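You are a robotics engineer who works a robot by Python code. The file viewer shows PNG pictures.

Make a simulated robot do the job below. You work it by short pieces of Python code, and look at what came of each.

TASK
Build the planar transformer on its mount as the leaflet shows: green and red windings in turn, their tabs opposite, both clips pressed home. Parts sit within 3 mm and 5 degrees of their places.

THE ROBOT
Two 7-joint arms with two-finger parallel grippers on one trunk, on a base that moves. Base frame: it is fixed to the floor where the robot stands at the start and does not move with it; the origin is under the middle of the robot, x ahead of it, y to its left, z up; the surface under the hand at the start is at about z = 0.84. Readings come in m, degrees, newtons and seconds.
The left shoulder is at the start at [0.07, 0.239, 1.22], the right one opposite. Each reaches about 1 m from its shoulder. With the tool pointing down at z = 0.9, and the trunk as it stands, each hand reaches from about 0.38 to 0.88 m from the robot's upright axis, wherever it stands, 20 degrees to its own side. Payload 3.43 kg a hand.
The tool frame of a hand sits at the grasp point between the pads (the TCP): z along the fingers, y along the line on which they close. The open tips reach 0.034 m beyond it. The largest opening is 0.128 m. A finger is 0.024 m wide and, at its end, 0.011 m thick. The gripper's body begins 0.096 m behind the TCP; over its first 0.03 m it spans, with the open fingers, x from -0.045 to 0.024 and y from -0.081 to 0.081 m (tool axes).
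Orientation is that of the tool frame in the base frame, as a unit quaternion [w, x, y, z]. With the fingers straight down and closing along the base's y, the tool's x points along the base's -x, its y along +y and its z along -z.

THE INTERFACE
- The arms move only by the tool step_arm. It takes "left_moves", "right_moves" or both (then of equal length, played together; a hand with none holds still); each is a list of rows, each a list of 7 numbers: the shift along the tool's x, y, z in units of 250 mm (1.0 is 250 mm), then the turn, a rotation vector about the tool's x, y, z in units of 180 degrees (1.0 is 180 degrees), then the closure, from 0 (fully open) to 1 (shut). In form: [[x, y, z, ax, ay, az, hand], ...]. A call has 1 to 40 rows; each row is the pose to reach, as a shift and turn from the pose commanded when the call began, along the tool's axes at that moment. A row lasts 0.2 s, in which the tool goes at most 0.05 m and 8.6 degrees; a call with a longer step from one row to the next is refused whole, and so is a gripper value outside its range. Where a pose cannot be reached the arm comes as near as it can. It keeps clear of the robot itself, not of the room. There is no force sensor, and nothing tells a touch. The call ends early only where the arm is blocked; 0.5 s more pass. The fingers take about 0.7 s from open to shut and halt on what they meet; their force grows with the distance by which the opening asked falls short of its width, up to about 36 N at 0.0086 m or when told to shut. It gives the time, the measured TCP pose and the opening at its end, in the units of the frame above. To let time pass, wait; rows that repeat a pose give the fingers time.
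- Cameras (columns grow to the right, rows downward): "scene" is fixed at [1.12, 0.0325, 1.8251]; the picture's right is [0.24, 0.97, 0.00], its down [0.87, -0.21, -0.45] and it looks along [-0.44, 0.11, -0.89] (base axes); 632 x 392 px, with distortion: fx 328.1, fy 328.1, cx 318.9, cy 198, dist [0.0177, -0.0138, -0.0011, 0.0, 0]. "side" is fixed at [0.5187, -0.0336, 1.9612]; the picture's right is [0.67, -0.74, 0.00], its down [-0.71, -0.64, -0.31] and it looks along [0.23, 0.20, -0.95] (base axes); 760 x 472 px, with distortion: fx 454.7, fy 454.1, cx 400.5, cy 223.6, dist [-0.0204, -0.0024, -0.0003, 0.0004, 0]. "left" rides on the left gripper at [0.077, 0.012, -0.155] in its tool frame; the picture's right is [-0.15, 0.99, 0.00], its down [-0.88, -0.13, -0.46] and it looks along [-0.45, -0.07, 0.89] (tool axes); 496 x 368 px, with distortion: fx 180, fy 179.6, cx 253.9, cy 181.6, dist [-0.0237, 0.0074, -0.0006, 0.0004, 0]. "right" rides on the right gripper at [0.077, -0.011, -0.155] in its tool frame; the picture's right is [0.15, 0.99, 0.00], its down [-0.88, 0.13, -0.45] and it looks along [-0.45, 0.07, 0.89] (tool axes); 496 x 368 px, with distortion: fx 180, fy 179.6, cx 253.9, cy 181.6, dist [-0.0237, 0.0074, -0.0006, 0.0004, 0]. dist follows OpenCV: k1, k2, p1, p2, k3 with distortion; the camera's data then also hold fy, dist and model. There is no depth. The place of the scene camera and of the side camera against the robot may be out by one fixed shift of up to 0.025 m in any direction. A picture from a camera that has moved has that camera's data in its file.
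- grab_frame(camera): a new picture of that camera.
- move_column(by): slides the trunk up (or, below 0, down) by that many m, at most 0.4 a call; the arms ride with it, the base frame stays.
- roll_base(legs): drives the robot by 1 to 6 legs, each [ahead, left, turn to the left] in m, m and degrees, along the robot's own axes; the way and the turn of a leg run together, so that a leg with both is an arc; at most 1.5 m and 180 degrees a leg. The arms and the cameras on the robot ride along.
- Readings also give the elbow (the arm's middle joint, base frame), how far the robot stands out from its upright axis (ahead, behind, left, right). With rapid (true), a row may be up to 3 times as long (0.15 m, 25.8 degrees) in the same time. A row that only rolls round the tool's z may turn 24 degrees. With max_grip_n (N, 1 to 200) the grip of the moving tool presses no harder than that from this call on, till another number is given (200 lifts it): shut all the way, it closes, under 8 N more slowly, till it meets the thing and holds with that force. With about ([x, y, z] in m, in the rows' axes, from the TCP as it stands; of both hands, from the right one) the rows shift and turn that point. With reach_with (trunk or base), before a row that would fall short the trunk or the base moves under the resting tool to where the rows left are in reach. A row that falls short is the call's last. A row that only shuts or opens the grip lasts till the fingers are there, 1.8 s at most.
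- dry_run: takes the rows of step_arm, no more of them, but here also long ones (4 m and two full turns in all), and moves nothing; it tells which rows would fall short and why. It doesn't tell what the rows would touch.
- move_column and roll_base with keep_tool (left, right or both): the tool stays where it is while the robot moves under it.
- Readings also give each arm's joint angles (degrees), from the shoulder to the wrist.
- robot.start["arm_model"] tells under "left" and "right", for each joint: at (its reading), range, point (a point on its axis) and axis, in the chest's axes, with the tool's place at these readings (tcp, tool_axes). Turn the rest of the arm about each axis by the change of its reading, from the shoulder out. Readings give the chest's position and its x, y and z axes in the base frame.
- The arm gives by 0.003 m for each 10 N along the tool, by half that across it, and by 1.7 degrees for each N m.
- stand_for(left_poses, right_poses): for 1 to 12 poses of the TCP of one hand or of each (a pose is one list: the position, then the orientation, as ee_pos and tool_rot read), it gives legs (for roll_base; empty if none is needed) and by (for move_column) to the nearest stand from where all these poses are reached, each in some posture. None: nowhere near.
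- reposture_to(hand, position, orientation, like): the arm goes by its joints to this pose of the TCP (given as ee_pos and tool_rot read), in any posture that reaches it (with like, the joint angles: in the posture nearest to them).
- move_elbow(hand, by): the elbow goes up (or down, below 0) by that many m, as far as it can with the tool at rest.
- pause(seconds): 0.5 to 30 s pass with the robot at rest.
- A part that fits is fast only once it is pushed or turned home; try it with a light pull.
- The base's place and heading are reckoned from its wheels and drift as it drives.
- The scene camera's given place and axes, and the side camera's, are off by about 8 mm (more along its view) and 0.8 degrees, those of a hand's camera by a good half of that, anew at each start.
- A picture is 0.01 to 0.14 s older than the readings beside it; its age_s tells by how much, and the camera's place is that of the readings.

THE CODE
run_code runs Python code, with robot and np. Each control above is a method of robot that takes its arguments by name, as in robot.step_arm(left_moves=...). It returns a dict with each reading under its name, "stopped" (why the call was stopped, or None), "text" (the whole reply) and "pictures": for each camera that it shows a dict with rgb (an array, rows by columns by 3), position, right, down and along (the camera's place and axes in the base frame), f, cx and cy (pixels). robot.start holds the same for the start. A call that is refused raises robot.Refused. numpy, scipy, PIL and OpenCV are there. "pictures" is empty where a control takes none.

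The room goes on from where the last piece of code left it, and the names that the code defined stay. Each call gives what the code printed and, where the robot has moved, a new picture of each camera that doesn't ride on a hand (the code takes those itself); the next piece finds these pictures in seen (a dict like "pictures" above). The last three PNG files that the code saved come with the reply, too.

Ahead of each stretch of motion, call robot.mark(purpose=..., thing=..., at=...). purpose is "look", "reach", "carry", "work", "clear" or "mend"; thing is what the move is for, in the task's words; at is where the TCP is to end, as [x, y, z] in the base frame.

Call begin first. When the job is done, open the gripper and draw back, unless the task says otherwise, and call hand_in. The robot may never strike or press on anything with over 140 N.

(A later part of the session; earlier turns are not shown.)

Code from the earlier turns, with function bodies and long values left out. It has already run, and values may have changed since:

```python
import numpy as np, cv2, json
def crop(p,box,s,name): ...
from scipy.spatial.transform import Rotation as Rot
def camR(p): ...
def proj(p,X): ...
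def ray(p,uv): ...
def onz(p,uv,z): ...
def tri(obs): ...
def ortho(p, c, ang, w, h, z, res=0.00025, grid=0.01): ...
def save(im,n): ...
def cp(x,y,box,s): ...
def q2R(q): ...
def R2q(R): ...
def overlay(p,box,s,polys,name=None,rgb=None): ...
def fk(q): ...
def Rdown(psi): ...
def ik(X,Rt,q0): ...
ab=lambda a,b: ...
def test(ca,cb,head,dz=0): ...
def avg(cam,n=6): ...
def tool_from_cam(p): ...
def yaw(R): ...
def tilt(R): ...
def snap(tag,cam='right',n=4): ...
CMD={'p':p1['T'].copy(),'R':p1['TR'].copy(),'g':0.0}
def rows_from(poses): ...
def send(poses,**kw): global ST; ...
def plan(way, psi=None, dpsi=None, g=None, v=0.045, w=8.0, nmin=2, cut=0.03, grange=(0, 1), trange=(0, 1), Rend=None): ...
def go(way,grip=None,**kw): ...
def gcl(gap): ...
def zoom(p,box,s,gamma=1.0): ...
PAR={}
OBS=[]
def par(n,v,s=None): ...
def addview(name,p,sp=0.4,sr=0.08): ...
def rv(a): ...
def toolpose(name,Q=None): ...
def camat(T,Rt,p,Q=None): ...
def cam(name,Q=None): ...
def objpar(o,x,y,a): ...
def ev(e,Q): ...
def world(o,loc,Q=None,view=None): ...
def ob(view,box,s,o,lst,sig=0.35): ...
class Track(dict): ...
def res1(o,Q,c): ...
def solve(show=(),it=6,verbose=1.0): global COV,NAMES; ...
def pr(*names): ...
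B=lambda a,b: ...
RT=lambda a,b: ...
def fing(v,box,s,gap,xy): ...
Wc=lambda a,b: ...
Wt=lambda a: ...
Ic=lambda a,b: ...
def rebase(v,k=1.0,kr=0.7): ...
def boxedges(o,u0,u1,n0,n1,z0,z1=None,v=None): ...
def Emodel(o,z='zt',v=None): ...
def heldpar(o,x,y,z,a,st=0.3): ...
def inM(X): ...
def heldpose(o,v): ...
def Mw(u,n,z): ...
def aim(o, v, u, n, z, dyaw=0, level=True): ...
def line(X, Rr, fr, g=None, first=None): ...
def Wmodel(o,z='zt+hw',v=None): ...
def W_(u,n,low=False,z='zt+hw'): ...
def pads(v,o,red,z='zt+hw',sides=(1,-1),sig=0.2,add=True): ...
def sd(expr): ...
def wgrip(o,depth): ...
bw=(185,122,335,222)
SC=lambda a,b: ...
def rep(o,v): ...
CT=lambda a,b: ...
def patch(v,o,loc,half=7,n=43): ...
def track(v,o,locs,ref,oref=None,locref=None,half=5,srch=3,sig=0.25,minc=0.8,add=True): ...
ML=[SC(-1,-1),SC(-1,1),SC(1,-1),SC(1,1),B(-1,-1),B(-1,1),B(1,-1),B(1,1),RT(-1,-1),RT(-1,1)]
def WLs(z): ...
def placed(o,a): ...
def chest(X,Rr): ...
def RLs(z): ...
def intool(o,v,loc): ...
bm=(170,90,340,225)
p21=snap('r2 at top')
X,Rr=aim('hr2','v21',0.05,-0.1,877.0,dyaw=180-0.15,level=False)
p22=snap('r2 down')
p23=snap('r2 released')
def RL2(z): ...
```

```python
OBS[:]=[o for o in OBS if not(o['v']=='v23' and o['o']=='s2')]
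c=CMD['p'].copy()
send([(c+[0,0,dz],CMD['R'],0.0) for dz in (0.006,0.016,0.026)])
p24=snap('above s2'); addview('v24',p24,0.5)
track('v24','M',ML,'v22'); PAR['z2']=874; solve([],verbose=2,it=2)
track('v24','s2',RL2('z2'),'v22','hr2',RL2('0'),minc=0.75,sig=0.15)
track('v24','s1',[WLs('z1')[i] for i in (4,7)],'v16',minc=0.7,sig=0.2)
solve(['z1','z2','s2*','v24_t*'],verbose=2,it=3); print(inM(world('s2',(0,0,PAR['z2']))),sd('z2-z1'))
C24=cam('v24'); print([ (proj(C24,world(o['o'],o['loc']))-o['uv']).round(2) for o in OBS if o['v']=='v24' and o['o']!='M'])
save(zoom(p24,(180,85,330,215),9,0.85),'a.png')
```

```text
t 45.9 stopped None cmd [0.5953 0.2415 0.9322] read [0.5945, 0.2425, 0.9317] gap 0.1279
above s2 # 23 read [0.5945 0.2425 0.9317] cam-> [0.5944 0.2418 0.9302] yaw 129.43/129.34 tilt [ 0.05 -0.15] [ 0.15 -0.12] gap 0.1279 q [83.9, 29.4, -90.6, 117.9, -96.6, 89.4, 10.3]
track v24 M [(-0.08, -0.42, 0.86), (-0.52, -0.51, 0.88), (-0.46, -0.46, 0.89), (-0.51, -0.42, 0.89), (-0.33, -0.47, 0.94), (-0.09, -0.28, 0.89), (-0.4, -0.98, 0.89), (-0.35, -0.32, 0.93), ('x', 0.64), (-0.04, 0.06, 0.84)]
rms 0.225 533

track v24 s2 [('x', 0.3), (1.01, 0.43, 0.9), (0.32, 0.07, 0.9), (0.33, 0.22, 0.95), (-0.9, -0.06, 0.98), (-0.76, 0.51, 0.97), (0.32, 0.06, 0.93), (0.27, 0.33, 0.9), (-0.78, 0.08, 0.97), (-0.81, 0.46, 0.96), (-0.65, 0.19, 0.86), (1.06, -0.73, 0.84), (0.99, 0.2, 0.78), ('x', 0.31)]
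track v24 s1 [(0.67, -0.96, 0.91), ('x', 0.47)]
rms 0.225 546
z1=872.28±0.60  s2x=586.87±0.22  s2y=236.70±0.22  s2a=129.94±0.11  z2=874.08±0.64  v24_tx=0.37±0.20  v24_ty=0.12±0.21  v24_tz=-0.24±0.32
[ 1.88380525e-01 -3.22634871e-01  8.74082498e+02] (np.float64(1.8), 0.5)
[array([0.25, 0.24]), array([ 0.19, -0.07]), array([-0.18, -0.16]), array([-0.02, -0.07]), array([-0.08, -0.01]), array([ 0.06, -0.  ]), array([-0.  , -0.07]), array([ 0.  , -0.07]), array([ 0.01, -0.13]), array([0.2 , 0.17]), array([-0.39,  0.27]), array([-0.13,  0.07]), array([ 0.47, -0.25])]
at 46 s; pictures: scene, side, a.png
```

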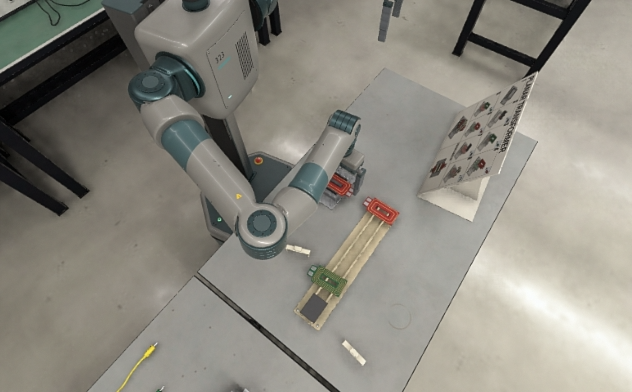

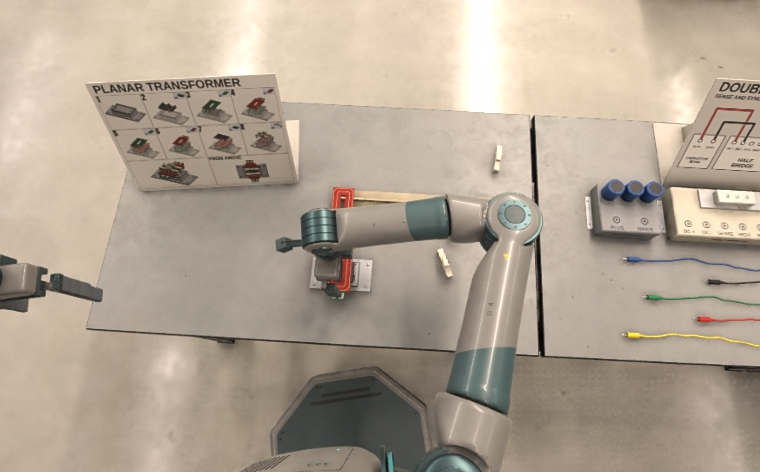

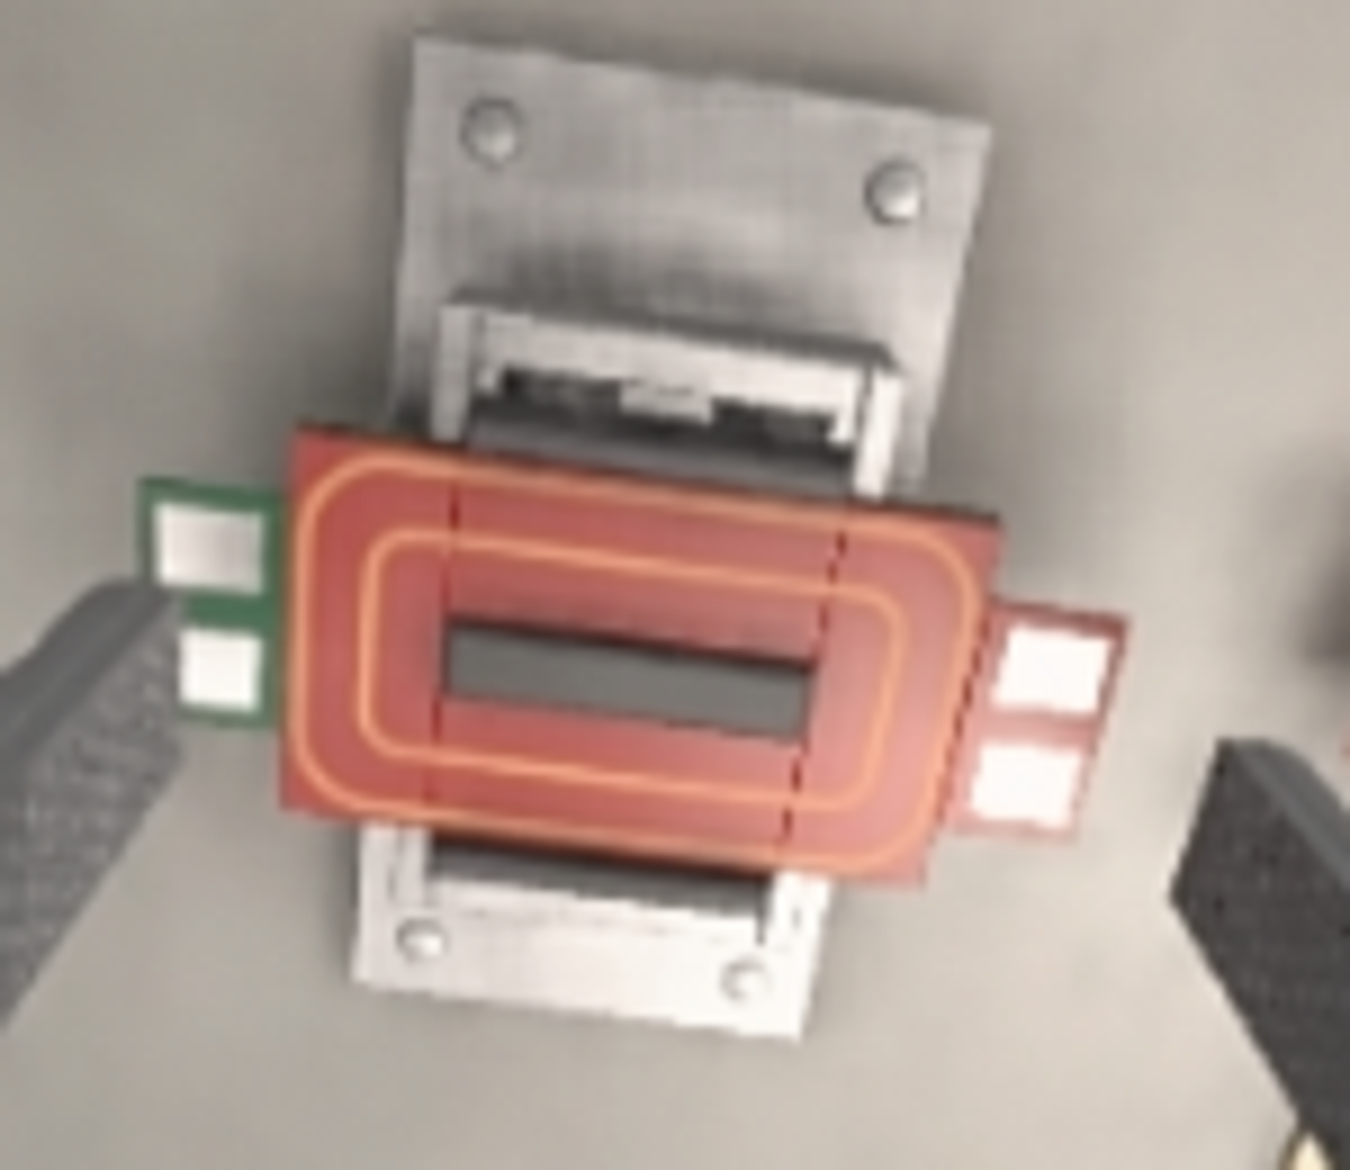

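```python
par('th',2.0,0.15)
c=CMD['p'].copy(); G=wgrip('g2',3.0)
robot.mark(purpose='reach',thing='second green winding',at=[float(v) for v in G])
go([[c[0]+0.01,c[1]-0.003,0.945],[G[0],G[1],0.945],[G[0],G[1],0.908]],psi=PAR['g2a']+180,v=0.042)
p25=snap('above g2'); addview('v25',p25,0.5)
pads('v25','g2',False); track('v25','g2',WLs('zt+hw'),'v10','g1',minc=0.75)
solve(['g2*','v25_t*'],verbose=2,it=3)
overlay(cam('v25'),(110,110,340,235),7,Wmodel('g2')+boxedges('I','-IL','IL','-IW','IW','zt+hI'),'a.png')
```

```text
t 49.2 stopped None cmd [0.8844 0.1281 0.908 ] read [0.8843, 0.1286, 0.9078] gap 0.1279
above g2 # 24 read [0.8843 0.1286 0.9078] cam-> [0.8828 0.1289 0.9068] yaw 135.44/135.47 tilt [ 0.06 -0.15] [ 0.19 -0.15] gap 0.1279 q [81.4, 57.6, -89.7, 100.1, -96.0, 84.0, -41.6]
pads v25 g2 [array([-0.29,  0.44]), array([-0.12,  0.52])]
track v25 g2 [('x', 0.74), (0.33, 0.21, 0.83), ('x', 0.73), (-0.12, 0.54, 0.89), (-0.31, 0.56, 0.93), (-0.36, 0.36, 0.92), (-0.64, -0.46, 0.83), (0.08, 0.73, 0.76), (0.12, 0.59, 0.96), (-0.03, 0.76, 0.94), (0.09, 0.65, 0.82), (0.08, 0.59, 0.78)]
rms 0.225 558
g2x=891.73±0.26  g2y=135.46±0.27  g2a=-44.35±0.13  v25_tx=-0.21±0.27  v25_ty=-0.28±0.29  v25_tz=0.11±0.33
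at 49 s; pictures: scene, side, a.png
```

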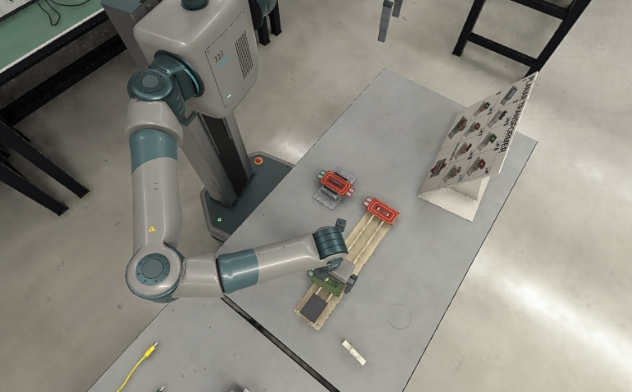

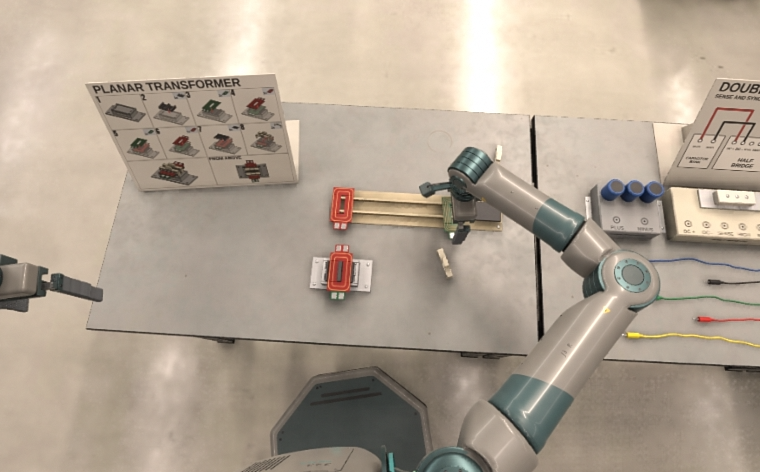

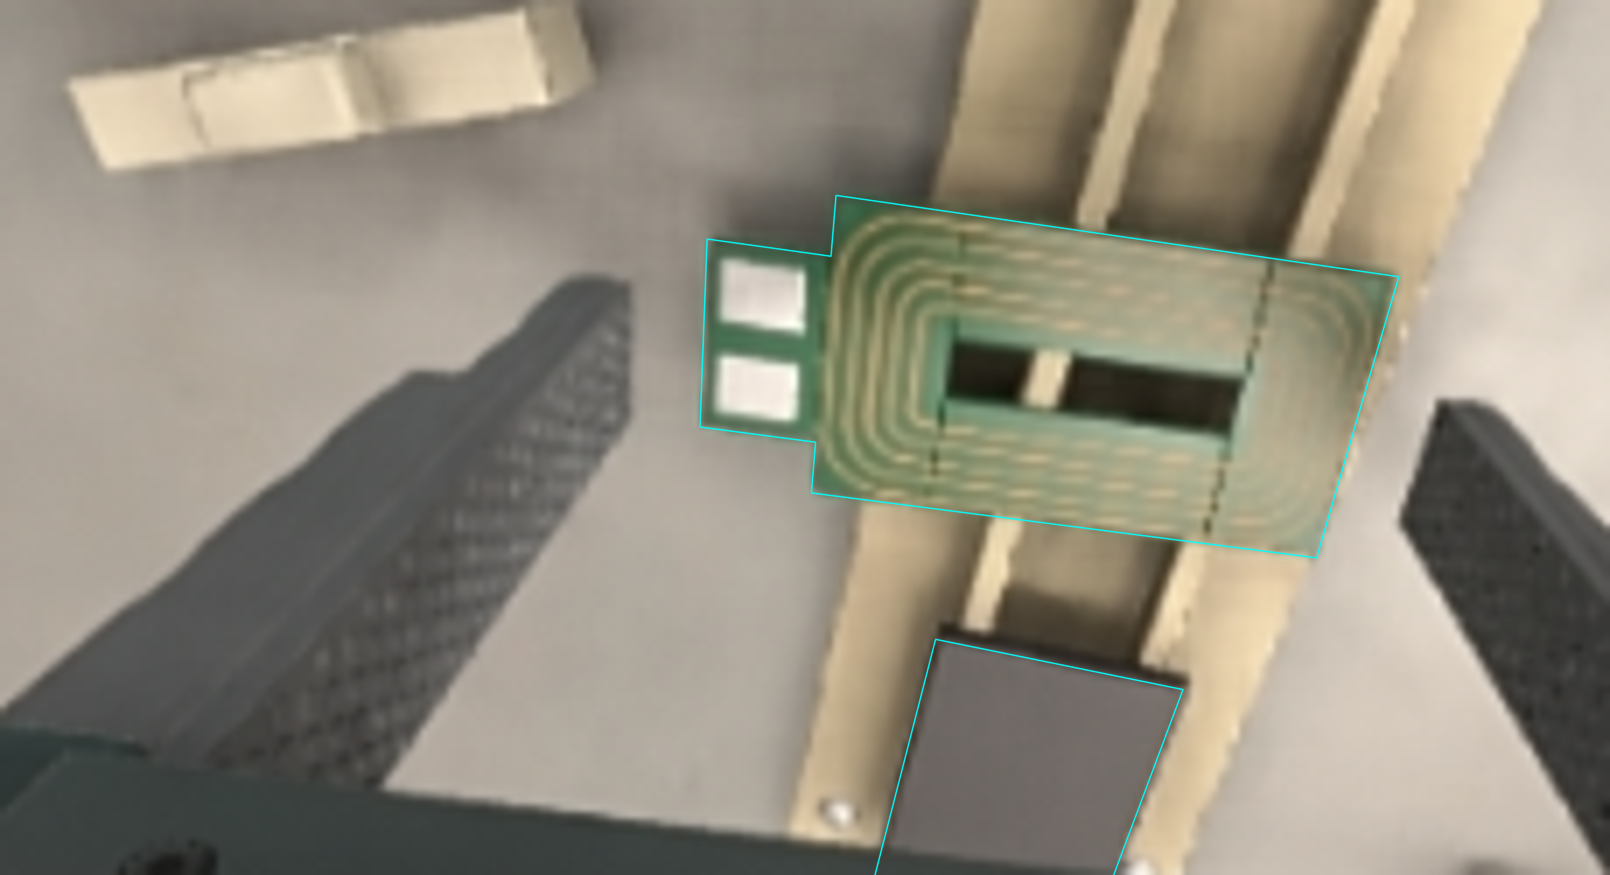

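```python
rebase('v25',1.0,0.7)
X=wgrip('g2',3.2); Rr=Rdown(PAR['g2a']+180)
send(line(X,Rr,[0.3,0.7,1]))
p26=snap('at g2'); addview('v26',p26,0.5)
track('v26','g2',WLs('zt+hw'),'v25',sig=0.18); track('v25','g2',WLs('zt+hw'),'v25',sig=0.18)
solve(['v26_t*'],verbose=2,it=3)
print('grip centre of top face in tool frame',intool('g2','v26','(0,(WL-TL)/2,zt+hw)'),'yaw',yaw(toolpose('v26')[1])-PAR['g2a'],tilt(toolpose('v26')[1]))
```

```text
rebase [-1.1   0.35 -0.57] [-0.16 -0.12 -0.3 ]
t 50.2 stopped None cmd [0.8846 0.1281 0.8886] read [0.8845, 0.1279, 0.8899] gap 0.1279
at g2 # 25 read [0.8845 0.1279 0.8899] cam-> [0.8849 0.1282 0.8893] yaw 135.95/135.97 tilt [0.24 0.28] [0.2  0.14] gap 0.1279 q [79.6, 57.6, -90.0, 99.6, -97.3, 81.9, -42.3]
track v26 g2 [('x', 0.79), ('x', 0.77), (0.55, -0.0, 0.89), (0.34, 0.21, 0.94), (-0.05, 0.29, 0.92), (0.35, 0.23, 0.96), ('x', 0.74), ('x', 0.67), (0.04, 0.47, 0.95), (0.1, -0.02, 0.93), (-0.03, 0.02, 0.86), (0.55, 0.31, 0.82)]
track v25 g2 [(-0.02, -0.01, 1.0), (0.0, -0.01, 1.0), (0.0, -0.0, 1.0), (0.0, -0.0, 1.0), (0.0, 0.0, 1.0), (-0.0, 0.0, 1.0), (0.03, 0.01, 0.99), (0.0, -0.04, 0.99), (0.01, 0.0, 1.0), (-0.01, 0.0, 1.0), (0.01, -0.01, 1.0), (-0.03, -0.01, 1.0)]
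rms 0.222 578
v26_tx=-0.21±0.25  v26_ty=-0.01±0.26  v26_tz=-0.01±0.28
grip centre of top face in tool frame [-5.000e-02 -3.000e-02  3.185e+01] yaw 180.3840622744592 [0.2  0.22]
at 50 s; pictures: scene, side
```

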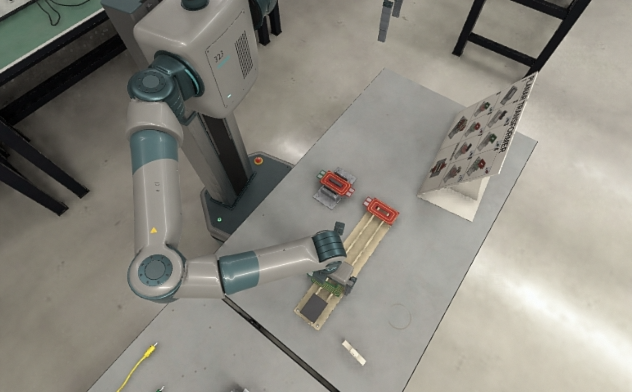

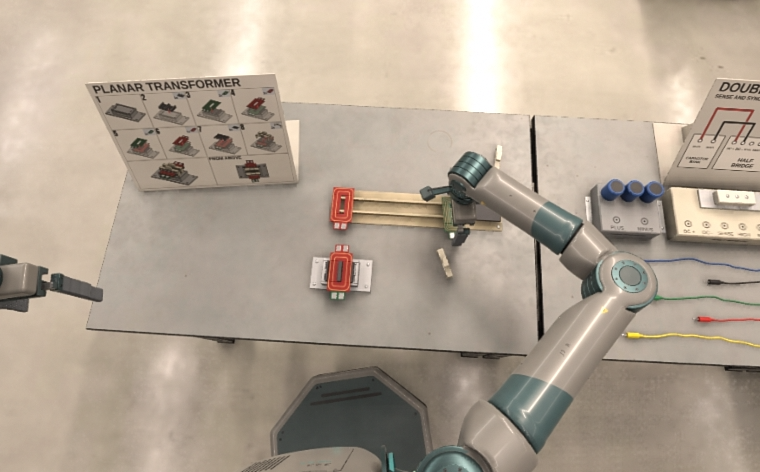

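```python
X=CMD['p']-[0,0,0.0012]; Rr=Rot.from_rotvec(np.radians([-0.15,0.15,-0.2])).as_matrix()@CMD['R']
send([(X,Rr,0.0),(X,Rr,1.0)],max_grip_n=12)
p27=snap('g2 gripped'); addview('v27',p27,0.5)
heldpar('hg2',0,-10.3,-30.8,180,0.4); objpar('g2b',PAR['g2x']/1000,PAR['g2y']/1000,PAR['g2a'])
GL=lambda z:[WLs(z)[i] for i in (0,1,2,3,6,7,8,9,10,11)]
track('v27','hg2',GL('0'),'v26','g2',GL('zt+hw'),sig=0.22,minc=0.75); track('v27','g2b',GL('zt+hw'),'v26','g2',sig=0.22,minc=0.75)
solve(['hg2*','v27_t*'],verbose=2,it=3); print(tilt(toolpose('v27')[1]))
save(zoom(p27,bw,7),'a.png')
```

```text
t 51.7 stopped None cmd [0.8846 0.1281 0.8874] read [0.885, 0.1275, 0.8871] gap 0.1133
g2 gripped # 26 read [0.885  0.1275 0.8871] cam-> [0.8851 0.1273 0.8872] yaw 135.33/135.46 tilt [-0.21  0.09] [-0.31  0.14] gap 0.1133 q [79.4, 57.6, -89.9, 99.2, -97.0, 81.9, -42.3]
track v27 hg2 [(-0.27, -0.44, 0.9), (-0.42, 0.06, 0.83), (-0.47, 0.47, 0.77), (-0.08, -0.73, 0.91), ('x', 0.72), ('x', 0.72), (-0.31, -0.57, 0.98), (0.14, -0.21, 0.96), (2.44, -3.18, 0.91), (-0.11, -0.06, 0.83)]
track v27 g2b [(-0.05, -0.44, 0.9), (0.09, -0.58, 0.82), (-0.51, -0.46, 0.77), (-0.36, -0.85, 0.91), ('x', 0.72), ('x', 0.72), (0.06, -0.67, 0.97), (-0.12, -0.4, 0.95), ('x', 0.89), (-0.09, -0.82, 0.82)]
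rms 0.248 593
  out v27 hg2 (-15,38,0) [ 3.37 -1.94]
v27_tx=-0.00±0.50  v27_ty=-0.00±0.50  v27_tz=0.19±0.32  hg2x=0.57±0.23  hg2y=-9.92±0.14  hg2z=-29.90±0.64  hg2a=180.12±0.16  hg2tx=-0.06±0.33  hg2ty=0.06±0.33
[-0.25  0.11]
at 52 s; pictures: scene, side, a.png
```

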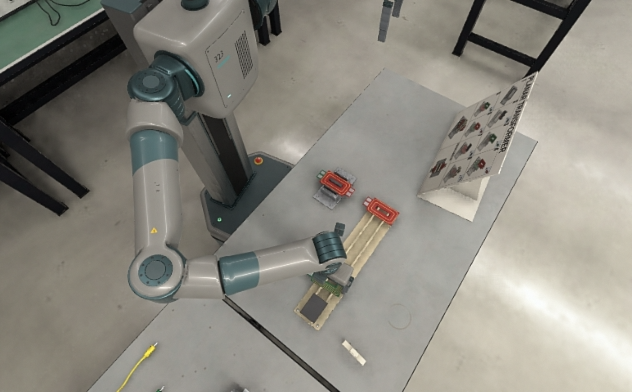

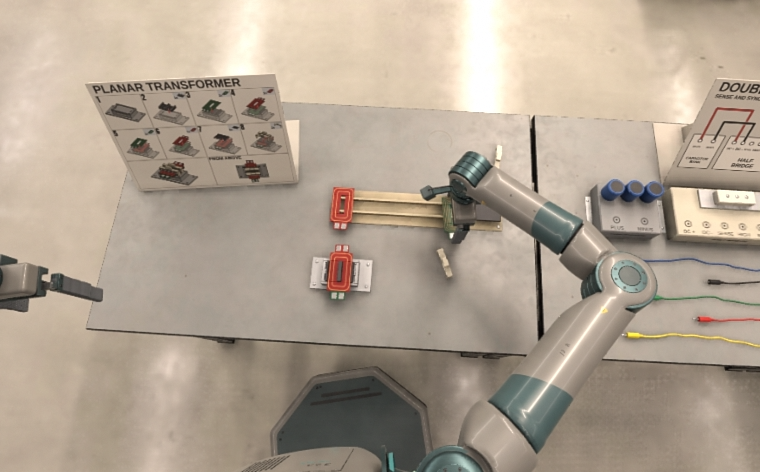

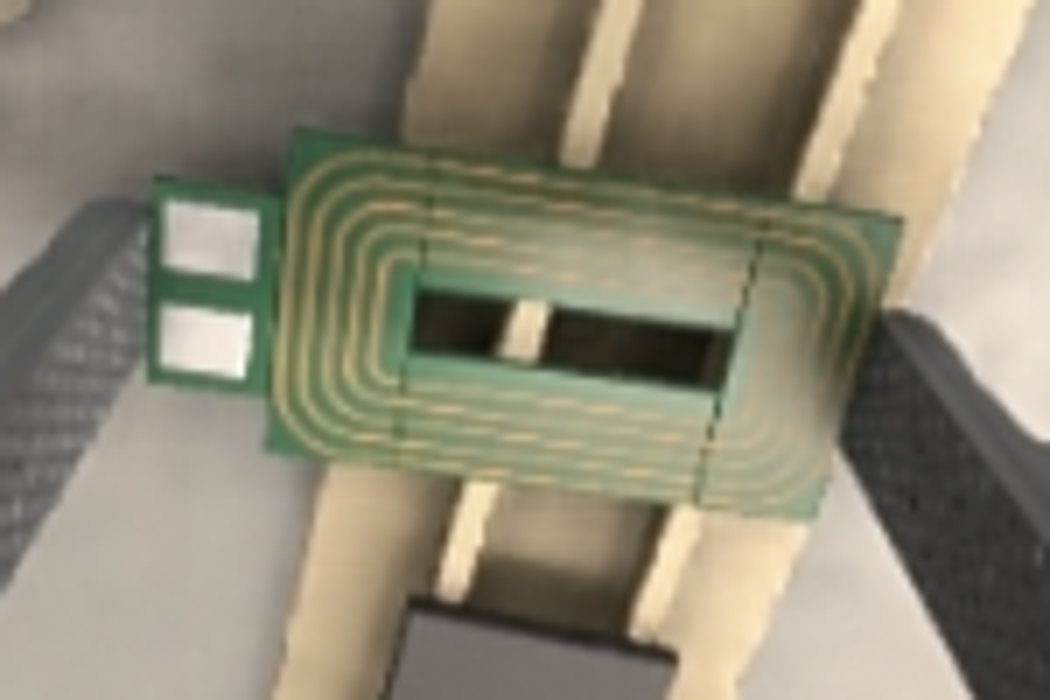

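```python
OBS[:]=[o for o in OBS if not(o['v']=='v27' and o['loc']=='(-15,38,0)')]
T=Mw(0.6+0.7,-10.0,886+29.9-1)
robot.mark(purpose='carry',thing='second green winding',at=[T[0],T[1],0.909])
c=CMD['p'].copy()
go([[c[0],c[1],0.938],[T[0],T[1],0.94],T],psi=PAR['Ma']+180,v=0.042,cut=0.03)
p28=snap('g2 above'); addview('v28',p28,0.5)
track('v28','M',ML,'v14'); track('v28','hg2',WLs('0'),'v14','hg1',sig=0.2,minc=0.8); pads('v28','hg2',False,z='0')
solve(['hg2*','v28_t*'],verbose=2,it=3); rep('hg2','v28')
save(zoom(p28,bm,7,0.85),'a.png')
```

```text
t 55.4 stopped None cmd [0.5801 0.2296 0.9149] read [0.5813, 0.2272, 0.9152] gap 0.1134
g2 above # 27 read [0.5813 0.2272 0.9152] cam-> [0.5804 0.2261 0.915 ] yaw 130.05/130.11 tilt [0.15 0.06] [-0.02 -0.05] gap 0.1134 q [81.0, 29.6, -91.2, 120.9, -99.8, 89.1, 12.6]
track v28 M [(0.58, -0.32, 0.89), (0.5, -0.26, 0.93), (0.48, -0.04, 0.91), (0.2, 0.11, 0.91), (0.43, -0.3, 0.9), (0.54, -0.32, 0.97), (0.51, -0.04, 0.89), (-0.32, 0.05, 0.94), (0.96, 0.07, 0.86), (0.64, -0.27, 0.91)]
track v28 hg2 [('x', 0.57), ('x', 0.65), (-0.04, 0.71, 0.9), (0.37, 0.27, 0.96), (0.42, 0.22, 0.8), (0.4, 0.43, 0.92), (0.04, 0.29, 0.93), (0.1, 0.4, 0.89), (-0.04, 0.43, 0.97), (-0.03, 0.29, 0.99), (-0.02, 0.53, 0.91), ('x', 0.54)]
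pads v28 hg2 [array([0.18, 0.25]), array([-0.05,  0.55])]
rms 0.22 613
hg2x=0.62±0.19  hg2y=-10.19±0.12  hg2z=-29.76±0.55  hg2a=180.23±0.12  hg2tx=-0.03±0.26  hg2ty=0.15±0.29  v28_tx=-0.29±0.19  v28_ty=0.45±0.19  v28_tz=0.22±0.31
held in mount frame [  2.86  -1.09 885.58] yaw 0.51 tilt [-0.21  0.09] | core [ 0.11 -0.18] -0.2 top 878.91 floor 868.11
at 55 s; pictures: scene, side, a.png
```

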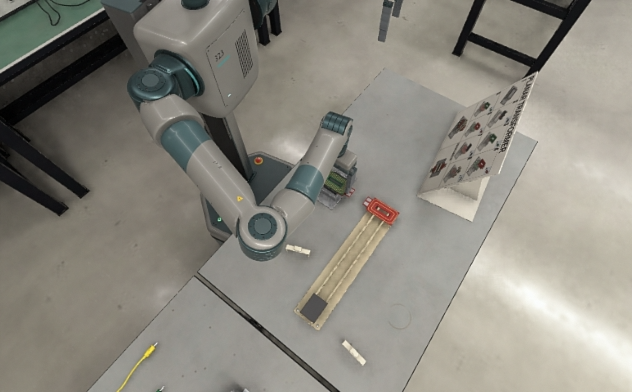

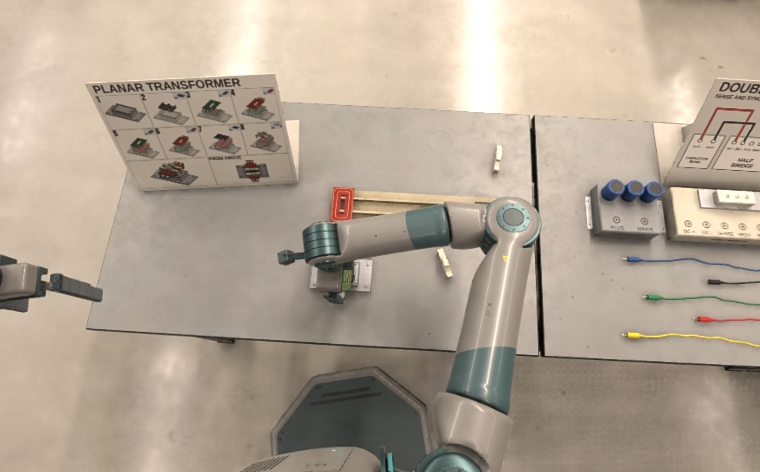

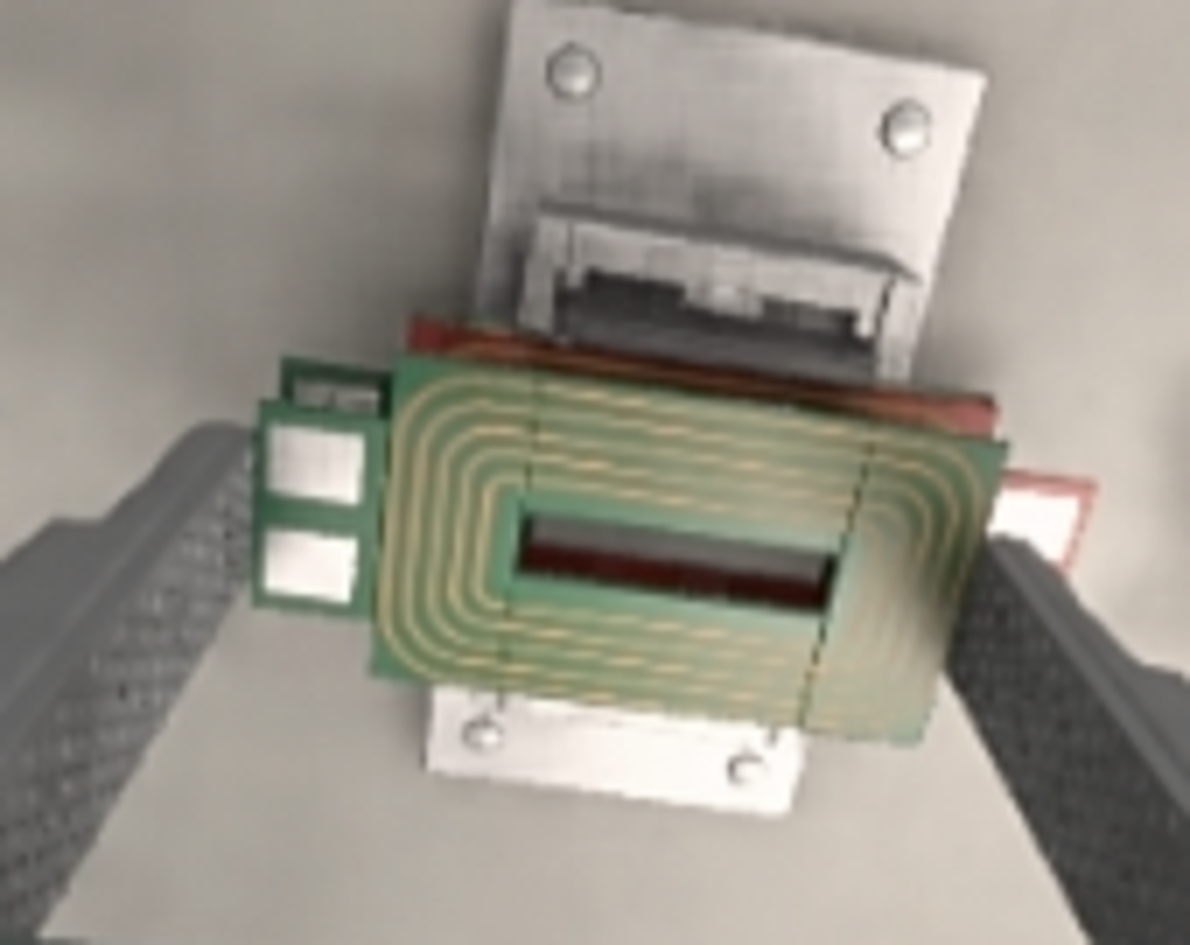

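```python
X,Rr=aim('hg2','v28',0.1,-0.1,882.4,dyaw=-0.1,level=False)
send(line(X,Rr,[0.4,1]))
p29=snap('g2 at top'); addview('v29',p29,0.5)
track('v29','M',ML,'v28'); pads('v29','hg2',False,z='0')
solve(['v29_t*'],verbose=2,it=3); rep('hg2','v29')
save(zoom(p29,bm,7,0.85),'a.png')
```

```text
t 56.1 stopped None cmd [0.5791 0.2325 0.9117] read [0.5797, 0.2311, 0.913] gap 0.1134
g2 at top # 28 read [0.5797 0.2311 0.913 ] cam-> [0.5803 0.2314 0.9122] yaw 129.59/129.50 tilt [ 0.01 -0.26] [-0.02  0.04] gap 0.1134 q [80.8, 29.1, -91.3, 120.2, -100.0, 89.0, 12.9]
track v29 M [(0.13, 0.61, 0.87), (0.1, 0.55, 0.91), (0.19, 0.56, 0.87), (0.32, 0.56, 0.94), (0.11, 0.77, 0.87), (0.01, 0.55, 0.95), (-0.04, 0.55, 0.94), (0.47, 0.5, 0.93), (-0.11, 0.57, 0.84), (-0.12, 0.75, 0.92)]
pads v29 hg2 [array([ 0.02, -0.08]), array([-0.15,  0.3 ])]
rms 0.218 625
v29_tx=-0.40±0.18  v29_ty=-0.32±0.18  v29_tz=-0.10±0.31
held in mount frame [-6.2000e-01  5.1000e-01  8.8271e+02] yaw 0.04 tilt [-0.08  0.24] | core [ 0.11 -0.18] -0.2 top 878.91 floor 868.11
at 56 s; pictures: scene, side, a.png
```

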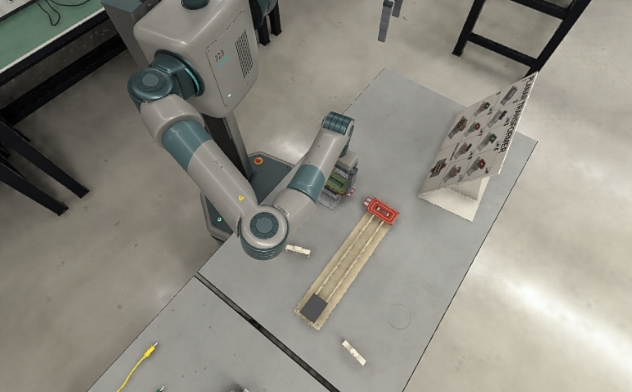

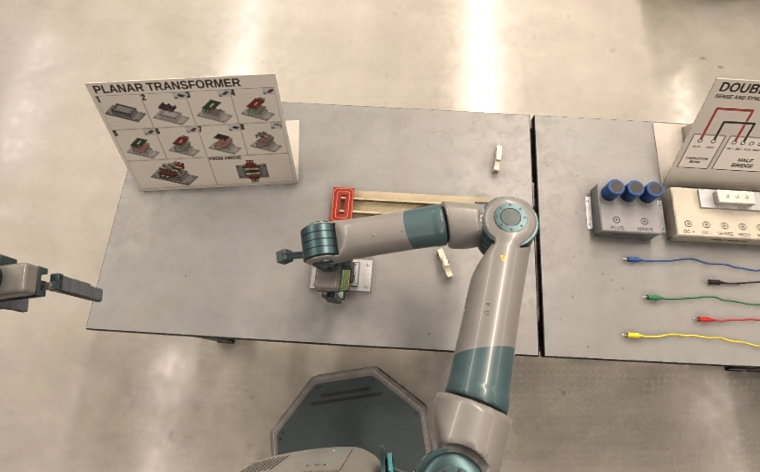

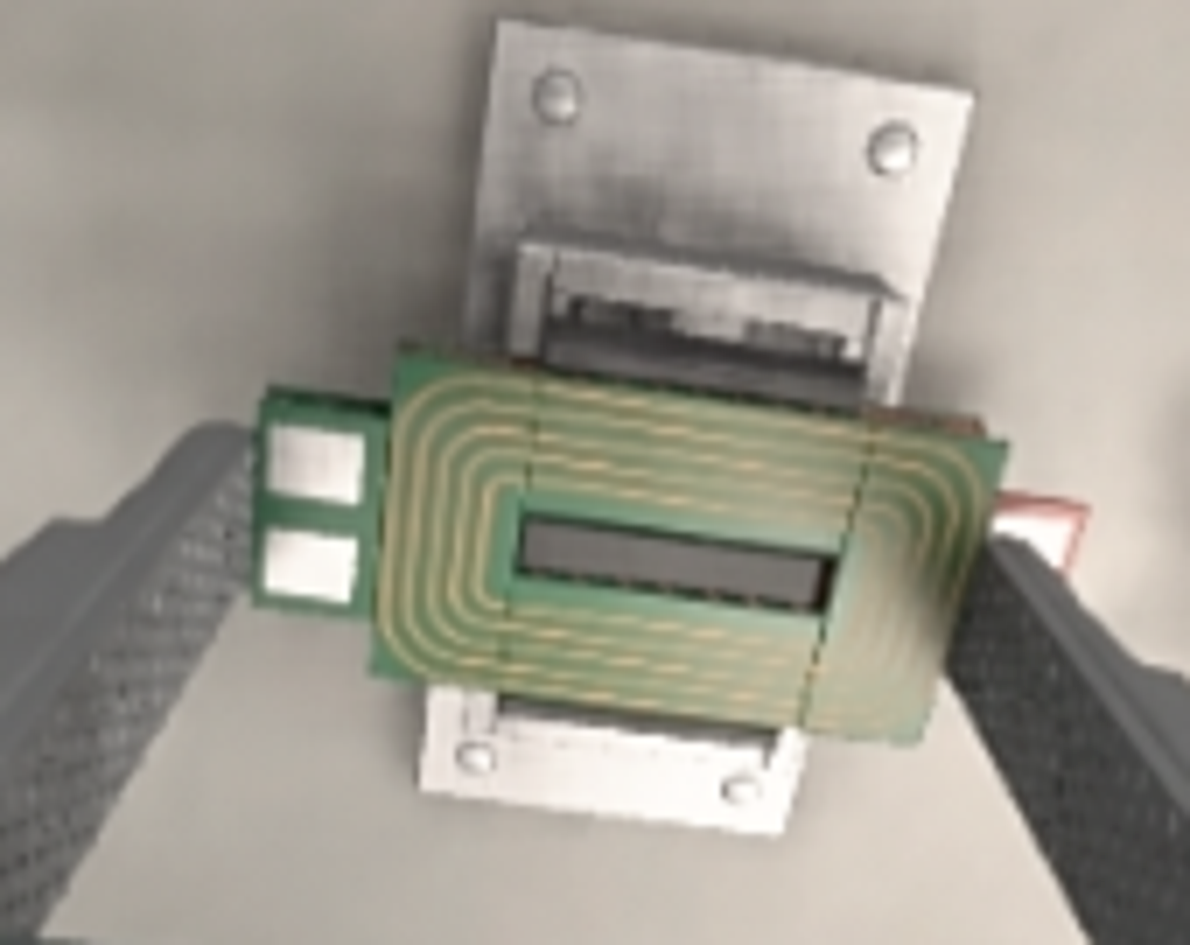

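```python
X,Rr=aim('hg2','v29',0.0,-0.1,879.3,dyaw=-0.05,level=False)
send(line(X,Rr,[0.15,0.6,1]))
p30=snap('g2 down'); addview('v30',p30,0.5)
track('v30','M',ML,'v29'); pads('v30','hg2',False,z='0')
solve(['v30_t*'],verbose=2,it=3); rep('hg2','v30')
save(zoom(p30,bm,7,0.85),'a.png')
```

```text
t 57.3 stopped None cmd [0.579  0.2316 0.9083] read [0.5797, 0.23, 0.9075] gap 0.1134
g2 down # 29 read [0.5797 0.23   0.9075] cam-> [0.5805 0.2313 0.9081] yaw 129.59/129.50 tilt [ 0.16 -0.2 ] [0.15 0.04] gap 0.1134 q [80.5, 29.0, -91.5, 120.2, -100.5, 88.9, 13.0]
track v30 M [(0.35, 1.06, 0.93), (0.45, 0.7, 0.9), (-0.42, 1.05, 0.85), (-0.63, 0.83, 0.86), (0.46, 0.92, 0.96), (0.51, 0.56, 0.94), (-0.32, 0.96, 0.94), (-0.45, 0.91, 0.94), (0.22, 0.96, 0.82), (0.37, 0.44, 0.92)]
pads v30 hg2 [array([ 0.04, -0.07]), array([-0.1 ,  0.33])]
rms 0.217 637
v30_tx=-0.87±0.18  v30_ty=-0.23±0.18  v30_tz=0.82±0.30
held in mount frame [-3.8000e-01 -5.0000e-02  8.7881e+02] yaw -0.02 tilt [-0.26  0.28] | core [ 0.11 -0.18] -0.2 top 878.9 floor 868.09
at 57 s; pictures: scene, side, a.png
```

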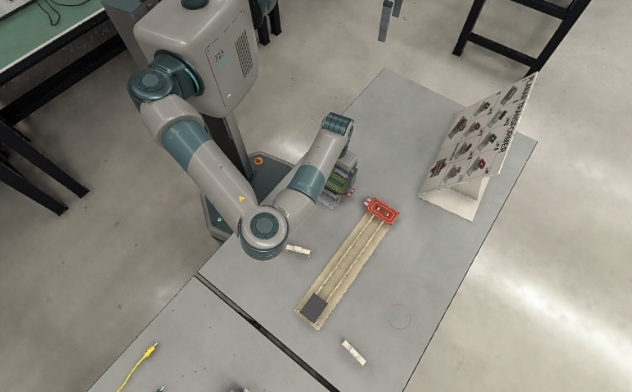

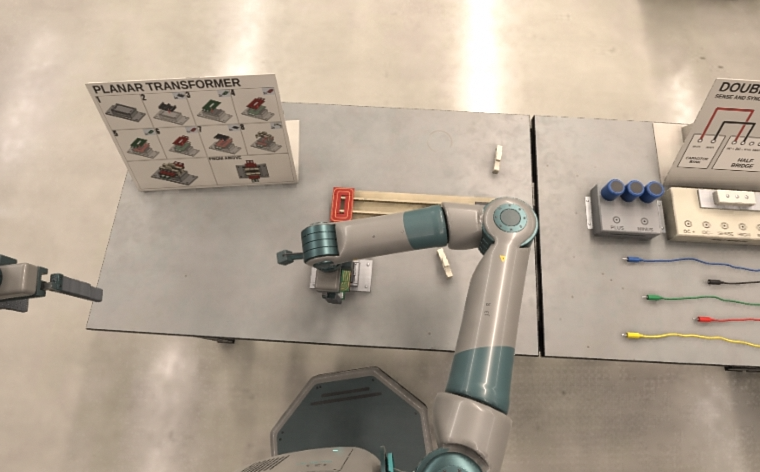

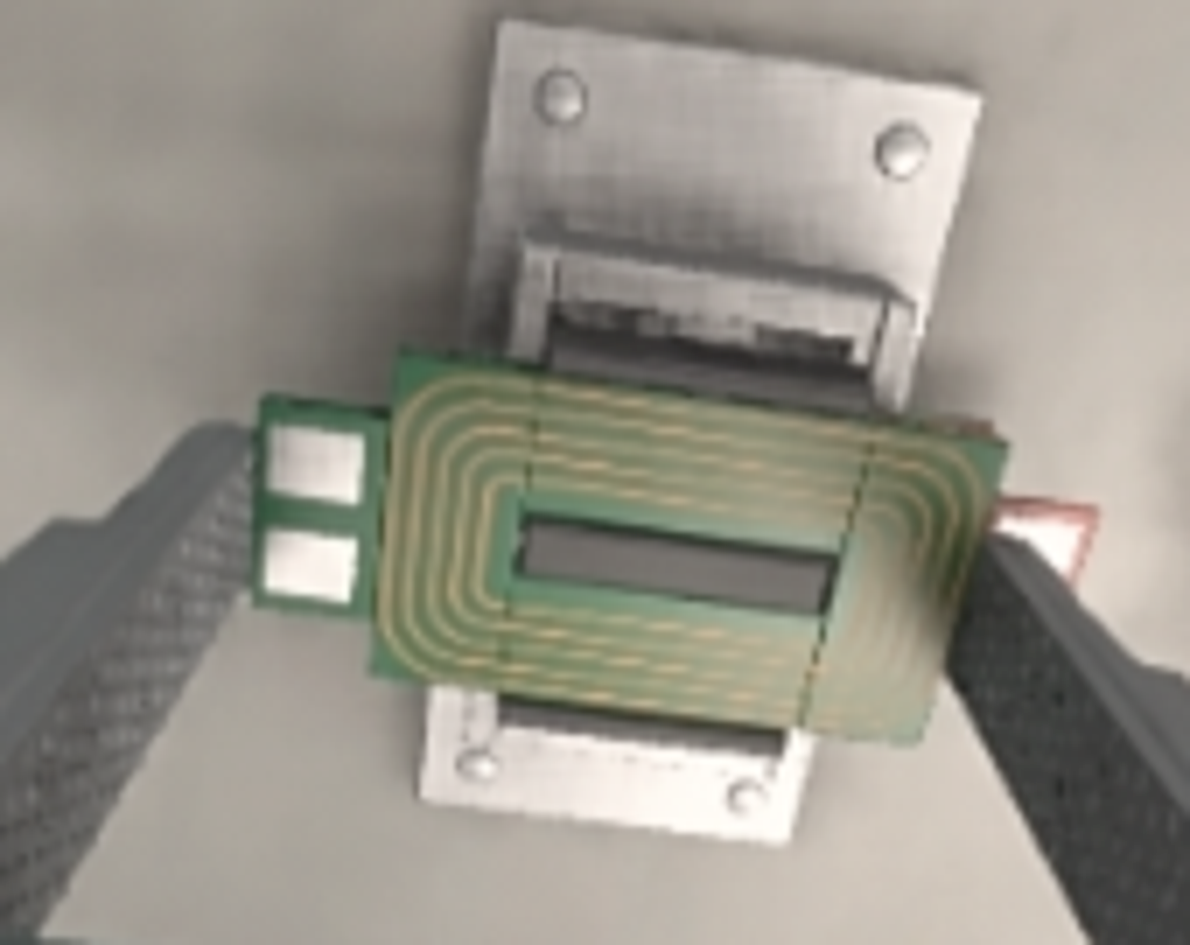

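```python
robot.mark(purpose='clear',thing='second green winding',at=[CMD['p'][0],CMD['p'][1],0.94])
send([(CMD['p']+[0,0,0.001],CMD['R'],0.0)])
p31=snap('g2 released'); addview('v31',p31,0.5)
track('v31','M',ML,'v30')
placed('s3',0); par('z3',876,3); solve([],verbose=2,it=2)
track('v31','s3',WLs('z3'),'v30','hg2',WLs('0'),minc=0.8,sig=0.2); track('v30','hg2',WLs('0'),'v30',sig=0.2)
solve(['z1','z2','z3','s3*','v31_t*'],verbose=2,it=3); print(inM(world('s3',(0,0,PAR['z3']))),sd('z3-z2'))
save(zoom(p31,bm,7,0.85),'a.png')
```

```text
t 57.8 stopped None cmd [0.579  0.2316 0.9093] read [0.5783, 0.2307, 0.9093] gap 0.1277
g2 released # 30 read [0.5783 0.2307 0.9093] cam-> [0.5781 0.2309 0.9091] yaw 129.07/128.93 tilt [0.15 0.05] [ 0.15 -0.07] gap 0.1277 q [80.5, 28.9, -91.5, 120.2, -100.5, 89.0, 13.6]
track v31 M [(-0.3, -0.41, 0.91), (-0.36, -0.38, 0.91), (-0.5, -0.43, 0.87), (-0.23, -0.68, 0.96), (-0.23, -0.37, 0.87), (-0.45, -0.43, 0.95), ('x', 0.79), (-0.03, -0.76, 0.94), (-0.47, -0.43, 0.87), (-0.34, -0.04, 0.87)]
rms 0.216 646

track v31 s3 [('x', 0.7), (-0.54, 1.29, 0.93), (-0.31, 0.99, 0.8), (-0.77, 1.07, 0.93), (-1.1, 1.06, 0.82), ('x', 0.74), ('x', 0.7), ('x', 0.8), (-0.64, 1.33, 0.96), (-0.96, 1.0, 0.95), (-0.79, 1.05, 0.86), ('x', 0.58)]
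track v30 hg2 [(-0.0, -0.0, 1.0), (0.0, 0.0, 1.0), (0.0, 0.0, 1.0), (0.0, -0.0, 1.0), (0.0, -0.0, 1.0), (-0.0, 0.0, 1.0), (0.02, -0.04, 0.99), (0.02, -0.04, 0.99), (0.01, 0.01, 1.0), (-0.01, 0.0, 1.0), (0.01, -0.0, 1.0), (-0.0, 0.0, 1.0)]
rms 0.213 665
z1=872.33±0.58  z2=874.02±0.63  v31_tx=0.49±0.18  v31_ty=-0.01±0.18  v31_tz=-0.05±0.32  s3x=587.40±0.24  s3y=238.10±0.21  s3a=-50.49±0.13  z3=876.08±0.66
[-6.09481045e-01  9.38847195e-01  8.76080391e+02] (np.float64(2.06), 0.59)
at 58 s; pictures: scene, side, a.png
```

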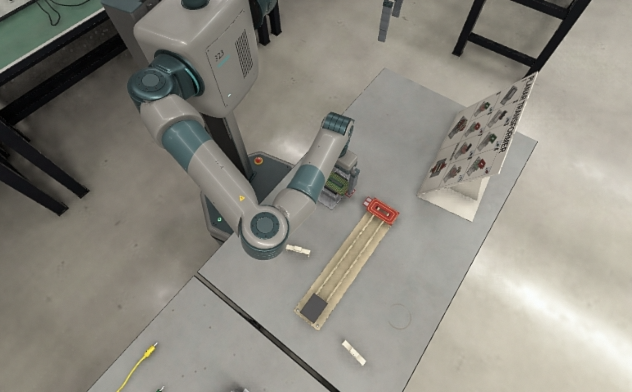

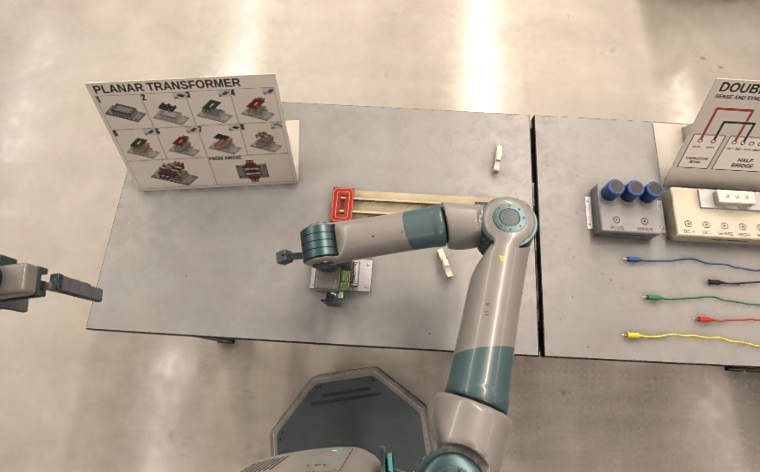

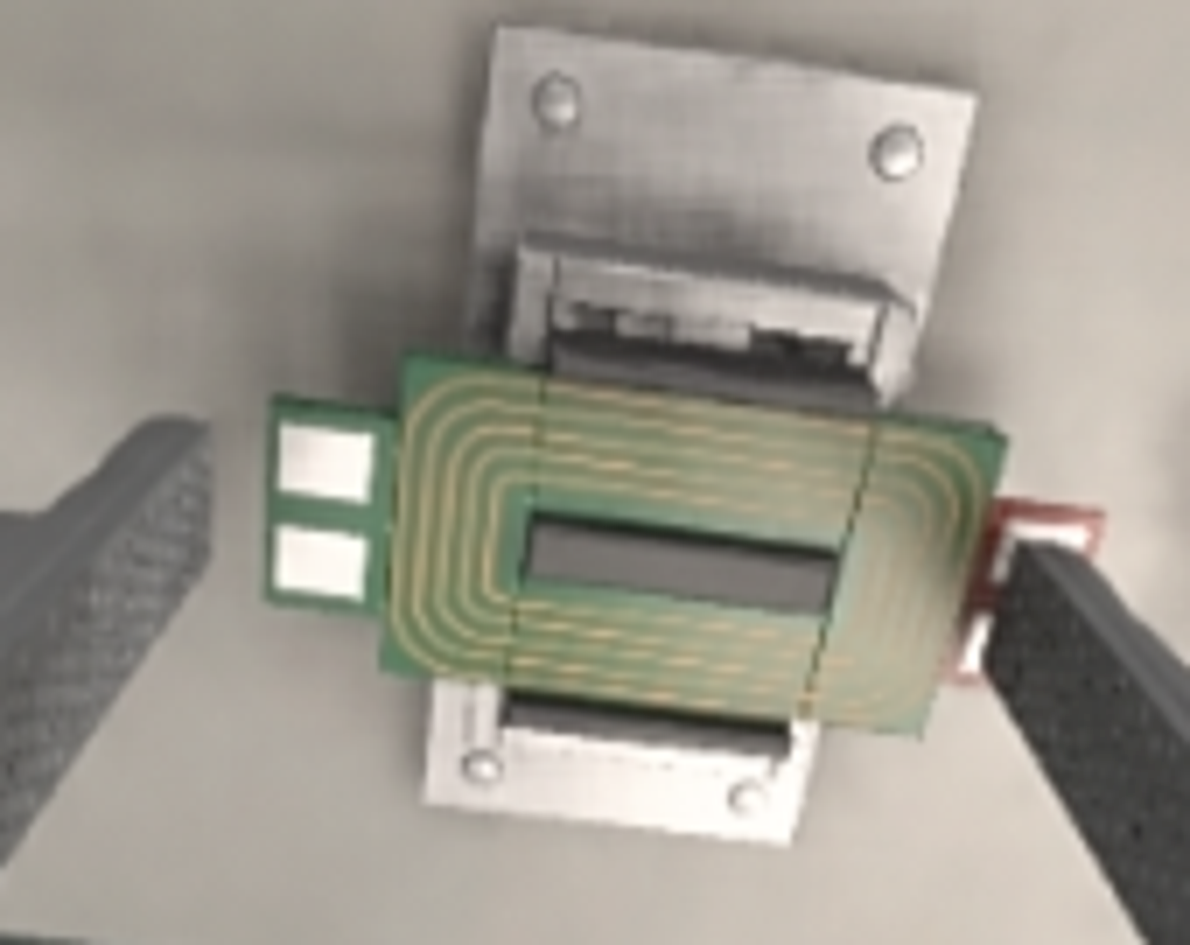

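```python
c=CMD['p'].copy(); G=wgrip('r1',2.8)
robot.mark(purpose='reach',thing='second red winding',at=[float(v) for v in G])
dp=max(-179.7,PAR['r1a']-yaw(CMD['R'])); print(dp)
poses=plan([[c[0],c[1],0.948],[G[0],G[1],0.948],[G[0],G[1],0.908]],dpsi=dp,v=0.035,w=8.3,trange=(0.07,0.96))
d=robot.dry_run(right_moves=rows_from(poses))['text']; print(d); assert 'every row' in d
send(poses)
p32=snap('above r1'); addview('v32',p32,0.5)
track('v32','r1',RLs('zt+hw')[2:],'v17','r2',sig=0.15)
solve(['r1*','v32_t*'],verbose=2,it=3)
overlay(cam('v32'),(190,90,496,235),5,Wmodel('r1')+Wmodel('s3','z3')+Emodel('C','zt+hf'),'a.png')
save(zoom(p32,(330,120,470,235),10,0.85),'b.png')
```

```text
-179.02688130160908
every row is in reach
t 63.6 stopped None cmd [0.7082 0.3541 0.908 ] read [0.7079, 0.3536, 0.9087] gap 0.1277
above r1 # 31 read [0.7079 0.3536 0.9087] cam-> [0.7086 0.3542 0.9078] yaw -49.80/-49.72 tilt [ 0.21 -0.1 ] [ 0.11 -0.01] gap 0.1277 q [77.9, 24.1, -82.4, 86.5, -101.4, 91.7, 162.4]
track v32 r1 [(0.66, 0.18, 0.97), (0.6, 0.13, 0.99), (0.77, 0.01, 0.97), (0.83, 0.11, 0.98), (0.56, 0.24, 0.97), (0.5, 0.1, 0.97), (0.83, 0.17, 0.97), (0.99, 0.06, 0.97)]
rms 0.212 673
r1x=716.19±0.20  r1y=360.59±0.19  r1a=-50.13±0.11  v32_tx=-0.34±0.26  v32_ty=0.29±0.25  v32_tz=0.14±0.30
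at 64 s; pictures: scene, side, a.png, b.png
```

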